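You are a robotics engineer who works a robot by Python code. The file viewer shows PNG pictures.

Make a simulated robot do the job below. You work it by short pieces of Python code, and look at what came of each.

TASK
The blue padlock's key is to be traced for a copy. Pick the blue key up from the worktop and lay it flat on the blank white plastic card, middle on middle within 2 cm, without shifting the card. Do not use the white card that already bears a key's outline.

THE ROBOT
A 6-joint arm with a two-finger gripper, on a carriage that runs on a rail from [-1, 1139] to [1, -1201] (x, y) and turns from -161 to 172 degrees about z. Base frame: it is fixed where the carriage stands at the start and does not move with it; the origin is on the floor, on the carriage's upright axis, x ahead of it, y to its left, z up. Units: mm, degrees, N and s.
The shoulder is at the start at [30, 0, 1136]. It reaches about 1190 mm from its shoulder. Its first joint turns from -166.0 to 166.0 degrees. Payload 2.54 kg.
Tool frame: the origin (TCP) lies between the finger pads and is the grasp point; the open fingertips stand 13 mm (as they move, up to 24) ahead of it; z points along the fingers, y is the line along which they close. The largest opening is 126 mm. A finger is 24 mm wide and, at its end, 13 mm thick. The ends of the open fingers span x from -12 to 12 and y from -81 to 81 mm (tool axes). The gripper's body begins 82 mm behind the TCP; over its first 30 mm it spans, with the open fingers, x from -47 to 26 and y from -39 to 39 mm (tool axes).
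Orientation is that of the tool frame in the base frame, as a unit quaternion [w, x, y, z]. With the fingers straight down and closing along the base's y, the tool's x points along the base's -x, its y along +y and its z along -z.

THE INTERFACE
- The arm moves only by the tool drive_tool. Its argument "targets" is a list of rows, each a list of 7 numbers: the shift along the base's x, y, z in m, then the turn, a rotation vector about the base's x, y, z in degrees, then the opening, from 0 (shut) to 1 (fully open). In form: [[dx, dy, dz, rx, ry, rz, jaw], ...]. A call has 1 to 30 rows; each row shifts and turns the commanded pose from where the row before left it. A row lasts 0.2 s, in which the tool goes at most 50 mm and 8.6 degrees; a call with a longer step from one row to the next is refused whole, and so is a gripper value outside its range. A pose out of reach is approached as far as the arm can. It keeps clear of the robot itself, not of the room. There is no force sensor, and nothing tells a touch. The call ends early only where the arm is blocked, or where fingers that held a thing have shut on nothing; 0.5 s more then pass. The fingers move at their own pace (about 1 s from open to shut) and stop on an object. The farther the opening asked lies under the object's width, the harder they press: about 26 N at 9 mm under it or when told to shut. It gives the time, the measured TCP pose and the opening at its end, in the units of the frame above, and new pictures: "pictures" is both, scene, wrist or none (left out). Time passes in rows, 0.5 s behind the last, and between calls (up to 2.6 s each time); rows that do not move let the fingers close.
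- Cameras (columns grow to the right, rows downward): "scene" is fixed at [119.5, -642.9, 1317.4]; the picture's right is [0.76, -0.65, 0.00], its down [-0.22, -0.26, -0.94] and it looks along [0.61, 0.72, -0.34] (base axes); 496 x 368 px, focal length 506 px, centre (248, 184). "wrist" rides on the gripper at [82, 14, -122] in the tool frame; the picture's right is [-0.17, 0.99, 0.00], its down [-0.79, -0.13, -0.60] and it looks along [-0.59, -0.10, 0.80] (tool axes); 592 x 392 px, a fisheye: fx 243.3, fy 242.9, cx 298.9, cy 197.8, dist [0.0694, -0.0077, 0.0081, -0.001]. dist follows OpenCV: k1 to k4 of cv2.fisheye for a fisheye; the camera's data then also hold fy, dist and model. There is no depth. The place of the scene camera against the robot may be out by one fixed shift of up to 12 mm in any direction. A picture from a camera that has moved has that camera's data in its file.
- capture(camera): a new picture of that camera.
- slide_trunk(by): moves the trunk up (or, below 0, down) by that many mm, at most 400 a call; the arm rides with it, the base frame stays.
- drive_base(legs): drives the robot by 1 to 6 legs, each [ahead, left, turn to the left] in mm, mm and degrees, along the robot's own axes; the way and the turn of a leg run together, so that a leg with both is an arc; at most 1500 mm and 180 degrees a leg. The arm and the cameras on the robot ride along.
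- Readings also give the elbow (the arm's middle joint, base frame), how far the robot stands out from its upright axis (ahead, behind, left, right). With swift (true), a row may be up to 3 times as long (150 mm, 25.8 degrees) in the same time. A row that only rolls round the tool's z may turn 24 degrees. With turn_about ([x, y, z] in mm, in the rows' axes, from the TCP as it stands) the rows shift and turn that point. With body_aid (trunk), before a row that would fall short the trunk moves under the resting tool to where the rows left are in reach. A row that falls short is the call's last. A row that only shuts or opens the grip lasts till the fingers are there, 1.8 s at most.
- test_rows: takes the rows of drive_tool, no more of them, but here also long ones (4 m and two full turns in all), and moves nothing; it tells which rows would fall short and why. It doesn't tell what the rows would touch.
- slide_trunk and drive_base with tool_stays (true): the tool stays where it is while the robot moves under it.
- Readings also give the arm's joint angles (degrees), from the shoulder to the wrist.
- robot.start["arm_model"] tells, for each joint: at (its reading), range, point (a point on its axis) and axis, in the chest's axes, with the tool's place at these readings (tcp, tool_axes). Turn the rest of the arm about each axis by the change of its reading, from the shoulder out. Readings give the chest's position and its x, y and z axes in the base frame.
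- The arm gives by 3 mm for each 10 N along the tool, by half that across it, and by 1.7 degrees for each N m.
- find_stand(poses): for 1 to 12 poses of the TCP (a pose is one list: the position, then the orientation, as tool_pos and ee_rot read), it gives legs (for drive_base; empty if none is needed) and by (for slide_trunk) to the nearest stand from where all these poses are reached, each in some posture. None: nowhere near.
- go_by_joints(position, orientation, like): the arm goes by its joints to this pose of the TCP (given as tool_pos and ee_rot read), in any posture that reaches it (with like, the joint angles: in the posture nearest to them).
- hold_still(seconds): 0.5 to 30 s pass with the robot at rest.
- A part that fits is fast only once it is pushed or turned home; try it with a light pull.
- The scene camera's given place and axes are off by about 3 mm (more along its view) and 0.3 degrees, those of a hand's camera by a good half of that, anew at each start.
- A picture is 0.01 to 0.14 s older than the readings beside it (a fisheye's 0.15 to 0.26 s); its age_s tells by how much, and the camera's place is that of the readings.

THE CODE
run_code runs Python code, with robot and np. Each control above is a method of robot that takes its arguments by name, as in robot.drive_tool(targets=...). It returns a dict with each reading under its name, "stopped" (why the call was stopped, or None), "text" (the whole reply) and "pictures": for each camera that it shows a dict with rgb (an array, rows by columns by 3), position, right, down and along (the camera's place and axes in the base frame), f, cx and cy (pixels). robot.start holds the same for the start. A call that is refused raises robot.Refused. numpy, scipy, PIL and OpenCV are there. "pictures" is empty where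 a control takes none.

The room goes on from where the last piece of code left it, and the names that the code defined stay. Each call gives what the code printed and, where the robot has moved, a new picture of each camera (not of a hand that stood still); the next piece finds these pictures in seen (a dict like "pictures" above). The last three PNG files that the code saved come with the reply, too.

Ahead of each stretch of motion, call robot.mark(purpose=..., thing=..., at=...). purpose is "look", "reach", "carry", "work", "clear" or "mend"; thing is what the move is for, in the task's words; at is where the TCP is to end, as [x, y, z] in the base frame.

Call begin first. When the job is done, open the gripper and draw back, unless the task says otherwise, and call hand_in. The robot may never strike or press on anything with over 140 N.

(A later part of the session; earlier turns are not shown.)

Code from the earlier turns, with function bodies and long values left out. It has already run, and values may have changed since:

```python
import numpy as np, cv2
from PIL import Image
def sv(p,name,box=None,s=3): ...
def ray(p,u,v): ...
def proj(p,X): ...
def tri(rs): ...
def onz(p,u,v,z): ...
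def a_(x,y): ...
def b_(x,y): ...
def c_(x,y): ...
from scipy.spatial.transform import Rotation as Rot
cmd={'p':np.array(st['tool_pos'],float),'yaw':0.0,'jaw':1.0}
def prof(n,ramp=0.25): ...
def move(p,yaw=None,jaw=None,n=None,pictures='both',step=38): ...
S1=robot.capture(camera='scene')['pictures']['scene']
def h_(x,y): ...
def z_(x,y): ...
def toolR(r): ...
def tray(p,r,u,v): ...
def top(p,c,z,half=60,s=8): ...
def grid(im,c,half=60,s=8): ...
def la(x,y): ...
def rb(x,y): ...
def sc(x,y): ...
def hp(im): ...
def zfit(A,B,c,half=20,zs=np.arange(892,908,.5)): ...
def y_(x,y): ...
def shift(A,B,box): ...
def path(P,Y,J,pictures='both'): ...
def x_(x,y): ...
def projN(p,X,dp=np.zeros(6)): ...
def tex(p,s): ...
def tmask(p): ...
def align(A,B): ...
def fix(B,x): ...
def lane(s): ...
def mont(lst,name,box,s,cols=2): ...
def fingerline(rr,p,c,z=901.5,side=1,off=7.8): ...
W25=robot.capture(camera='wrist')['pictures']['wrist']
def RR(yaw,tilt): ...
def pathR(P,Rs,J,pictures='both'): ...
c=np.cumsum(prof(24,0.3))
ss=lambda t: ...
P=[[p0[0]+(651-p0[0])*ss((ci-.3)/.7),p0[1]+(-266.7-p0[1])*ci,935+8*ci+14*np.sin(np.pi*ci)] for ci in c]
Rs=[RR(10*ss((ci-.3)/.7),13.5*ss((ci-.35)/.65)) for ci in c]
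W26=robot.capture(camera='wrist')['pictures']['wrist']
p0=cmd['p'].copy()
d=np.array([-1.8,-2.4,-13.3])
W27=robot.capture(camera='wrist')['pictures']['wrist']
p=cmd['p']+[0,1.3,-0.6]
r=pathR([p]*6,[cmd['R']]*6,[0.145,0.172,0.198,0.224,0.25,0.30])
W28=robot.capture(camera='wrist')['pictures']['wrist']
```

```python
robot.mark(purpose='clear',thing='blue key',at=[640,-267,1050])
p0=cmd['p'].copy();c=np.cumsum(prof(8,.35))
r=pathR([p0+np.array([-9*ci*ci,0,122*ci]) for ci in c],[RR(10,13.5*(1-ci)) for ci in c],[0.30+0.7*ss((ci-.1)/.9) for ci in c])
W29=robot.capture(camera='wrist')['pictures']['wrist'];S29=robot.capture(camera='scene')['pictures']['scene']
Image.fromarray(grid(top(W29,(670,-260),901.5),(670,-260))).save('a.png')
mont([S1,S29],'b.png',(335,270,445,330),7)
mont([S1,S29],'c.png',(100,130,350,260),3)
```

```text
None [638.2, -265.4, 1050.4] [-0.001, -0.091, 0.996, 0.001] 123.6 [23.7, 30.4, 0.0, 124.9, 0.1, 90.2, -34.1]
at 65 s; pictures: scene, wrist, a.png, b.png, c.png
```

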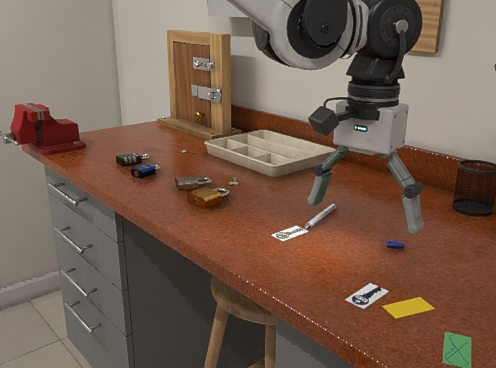

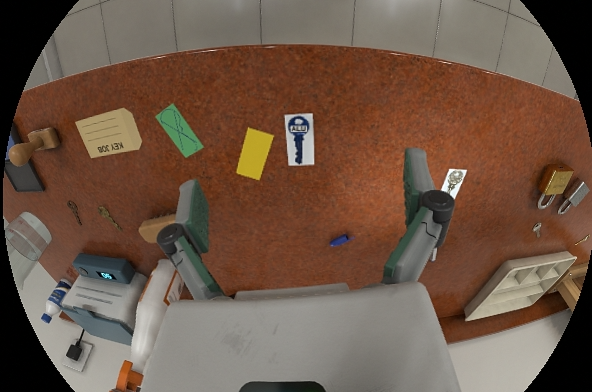

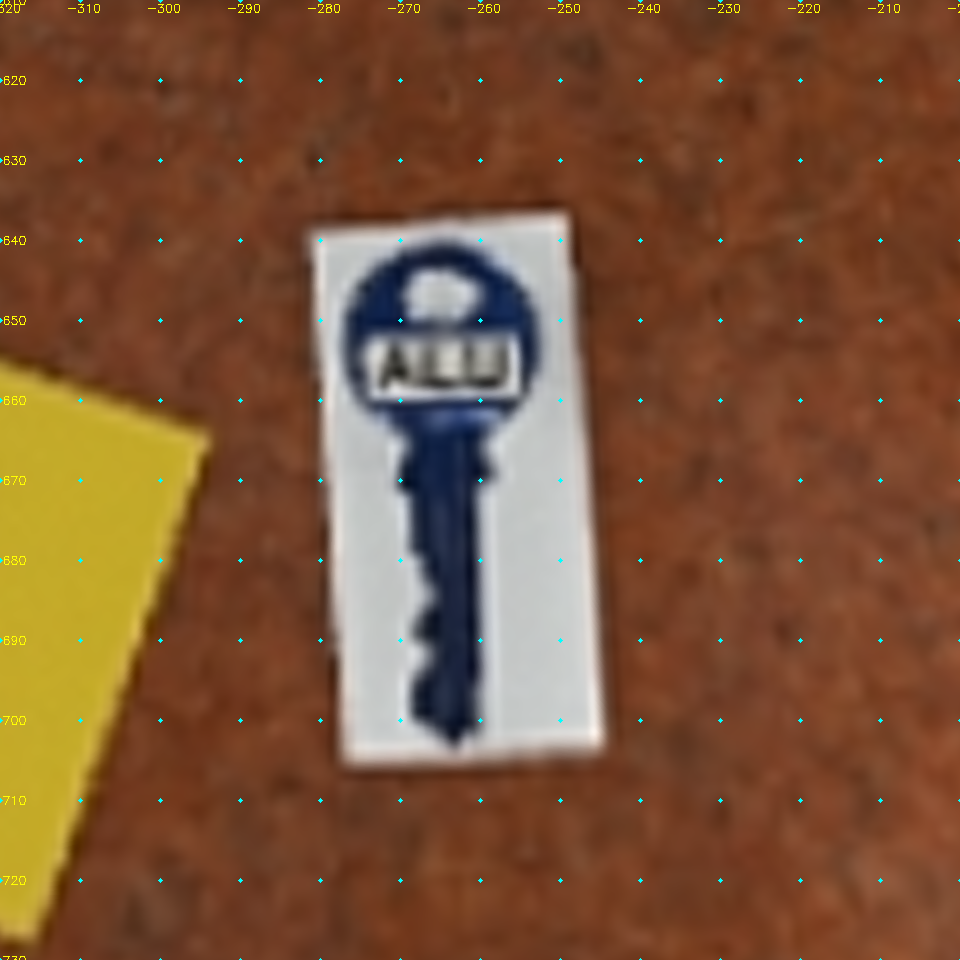

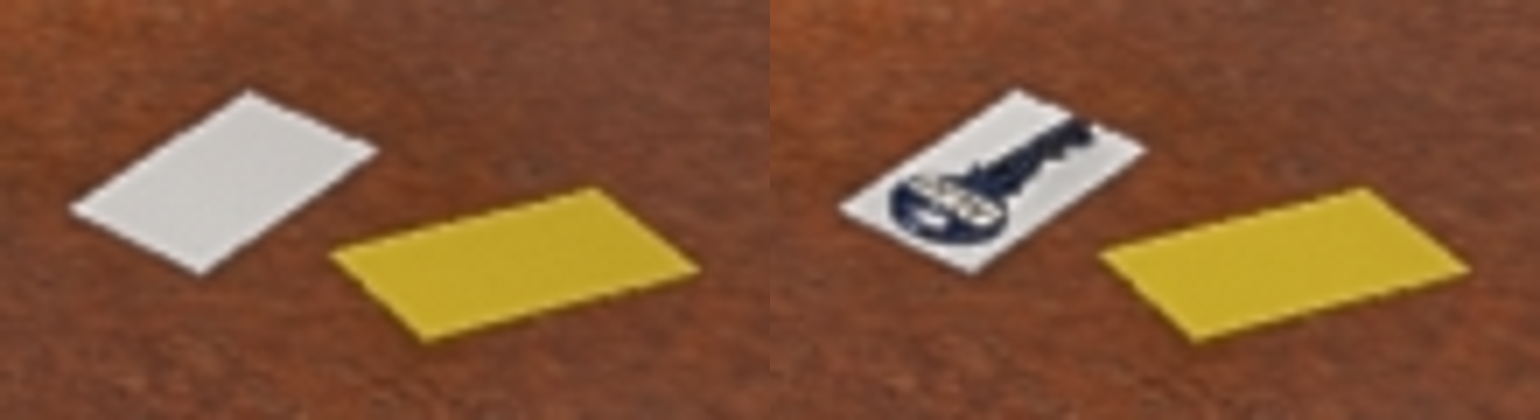

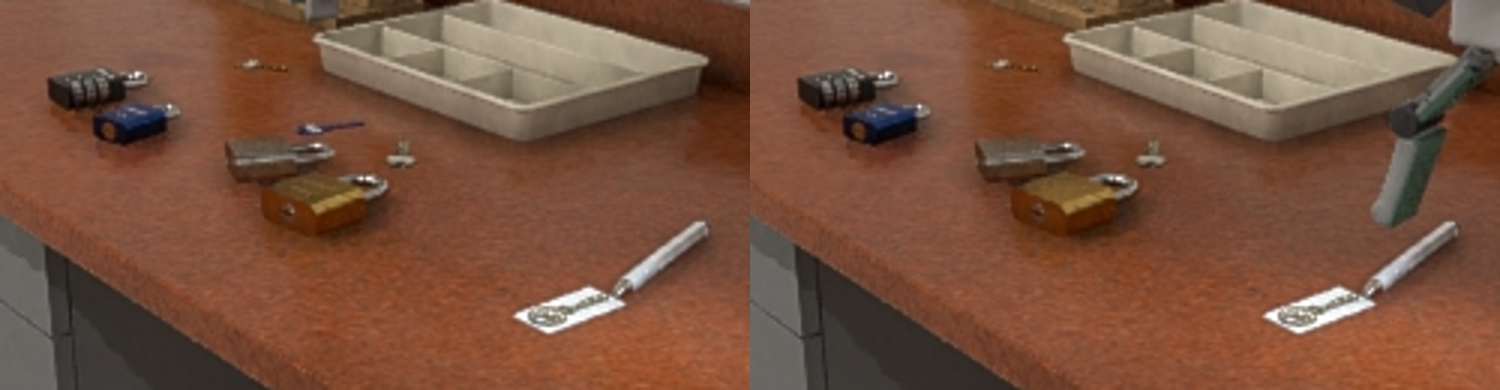

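Request:
hand_in()

```text
Handed in.
```

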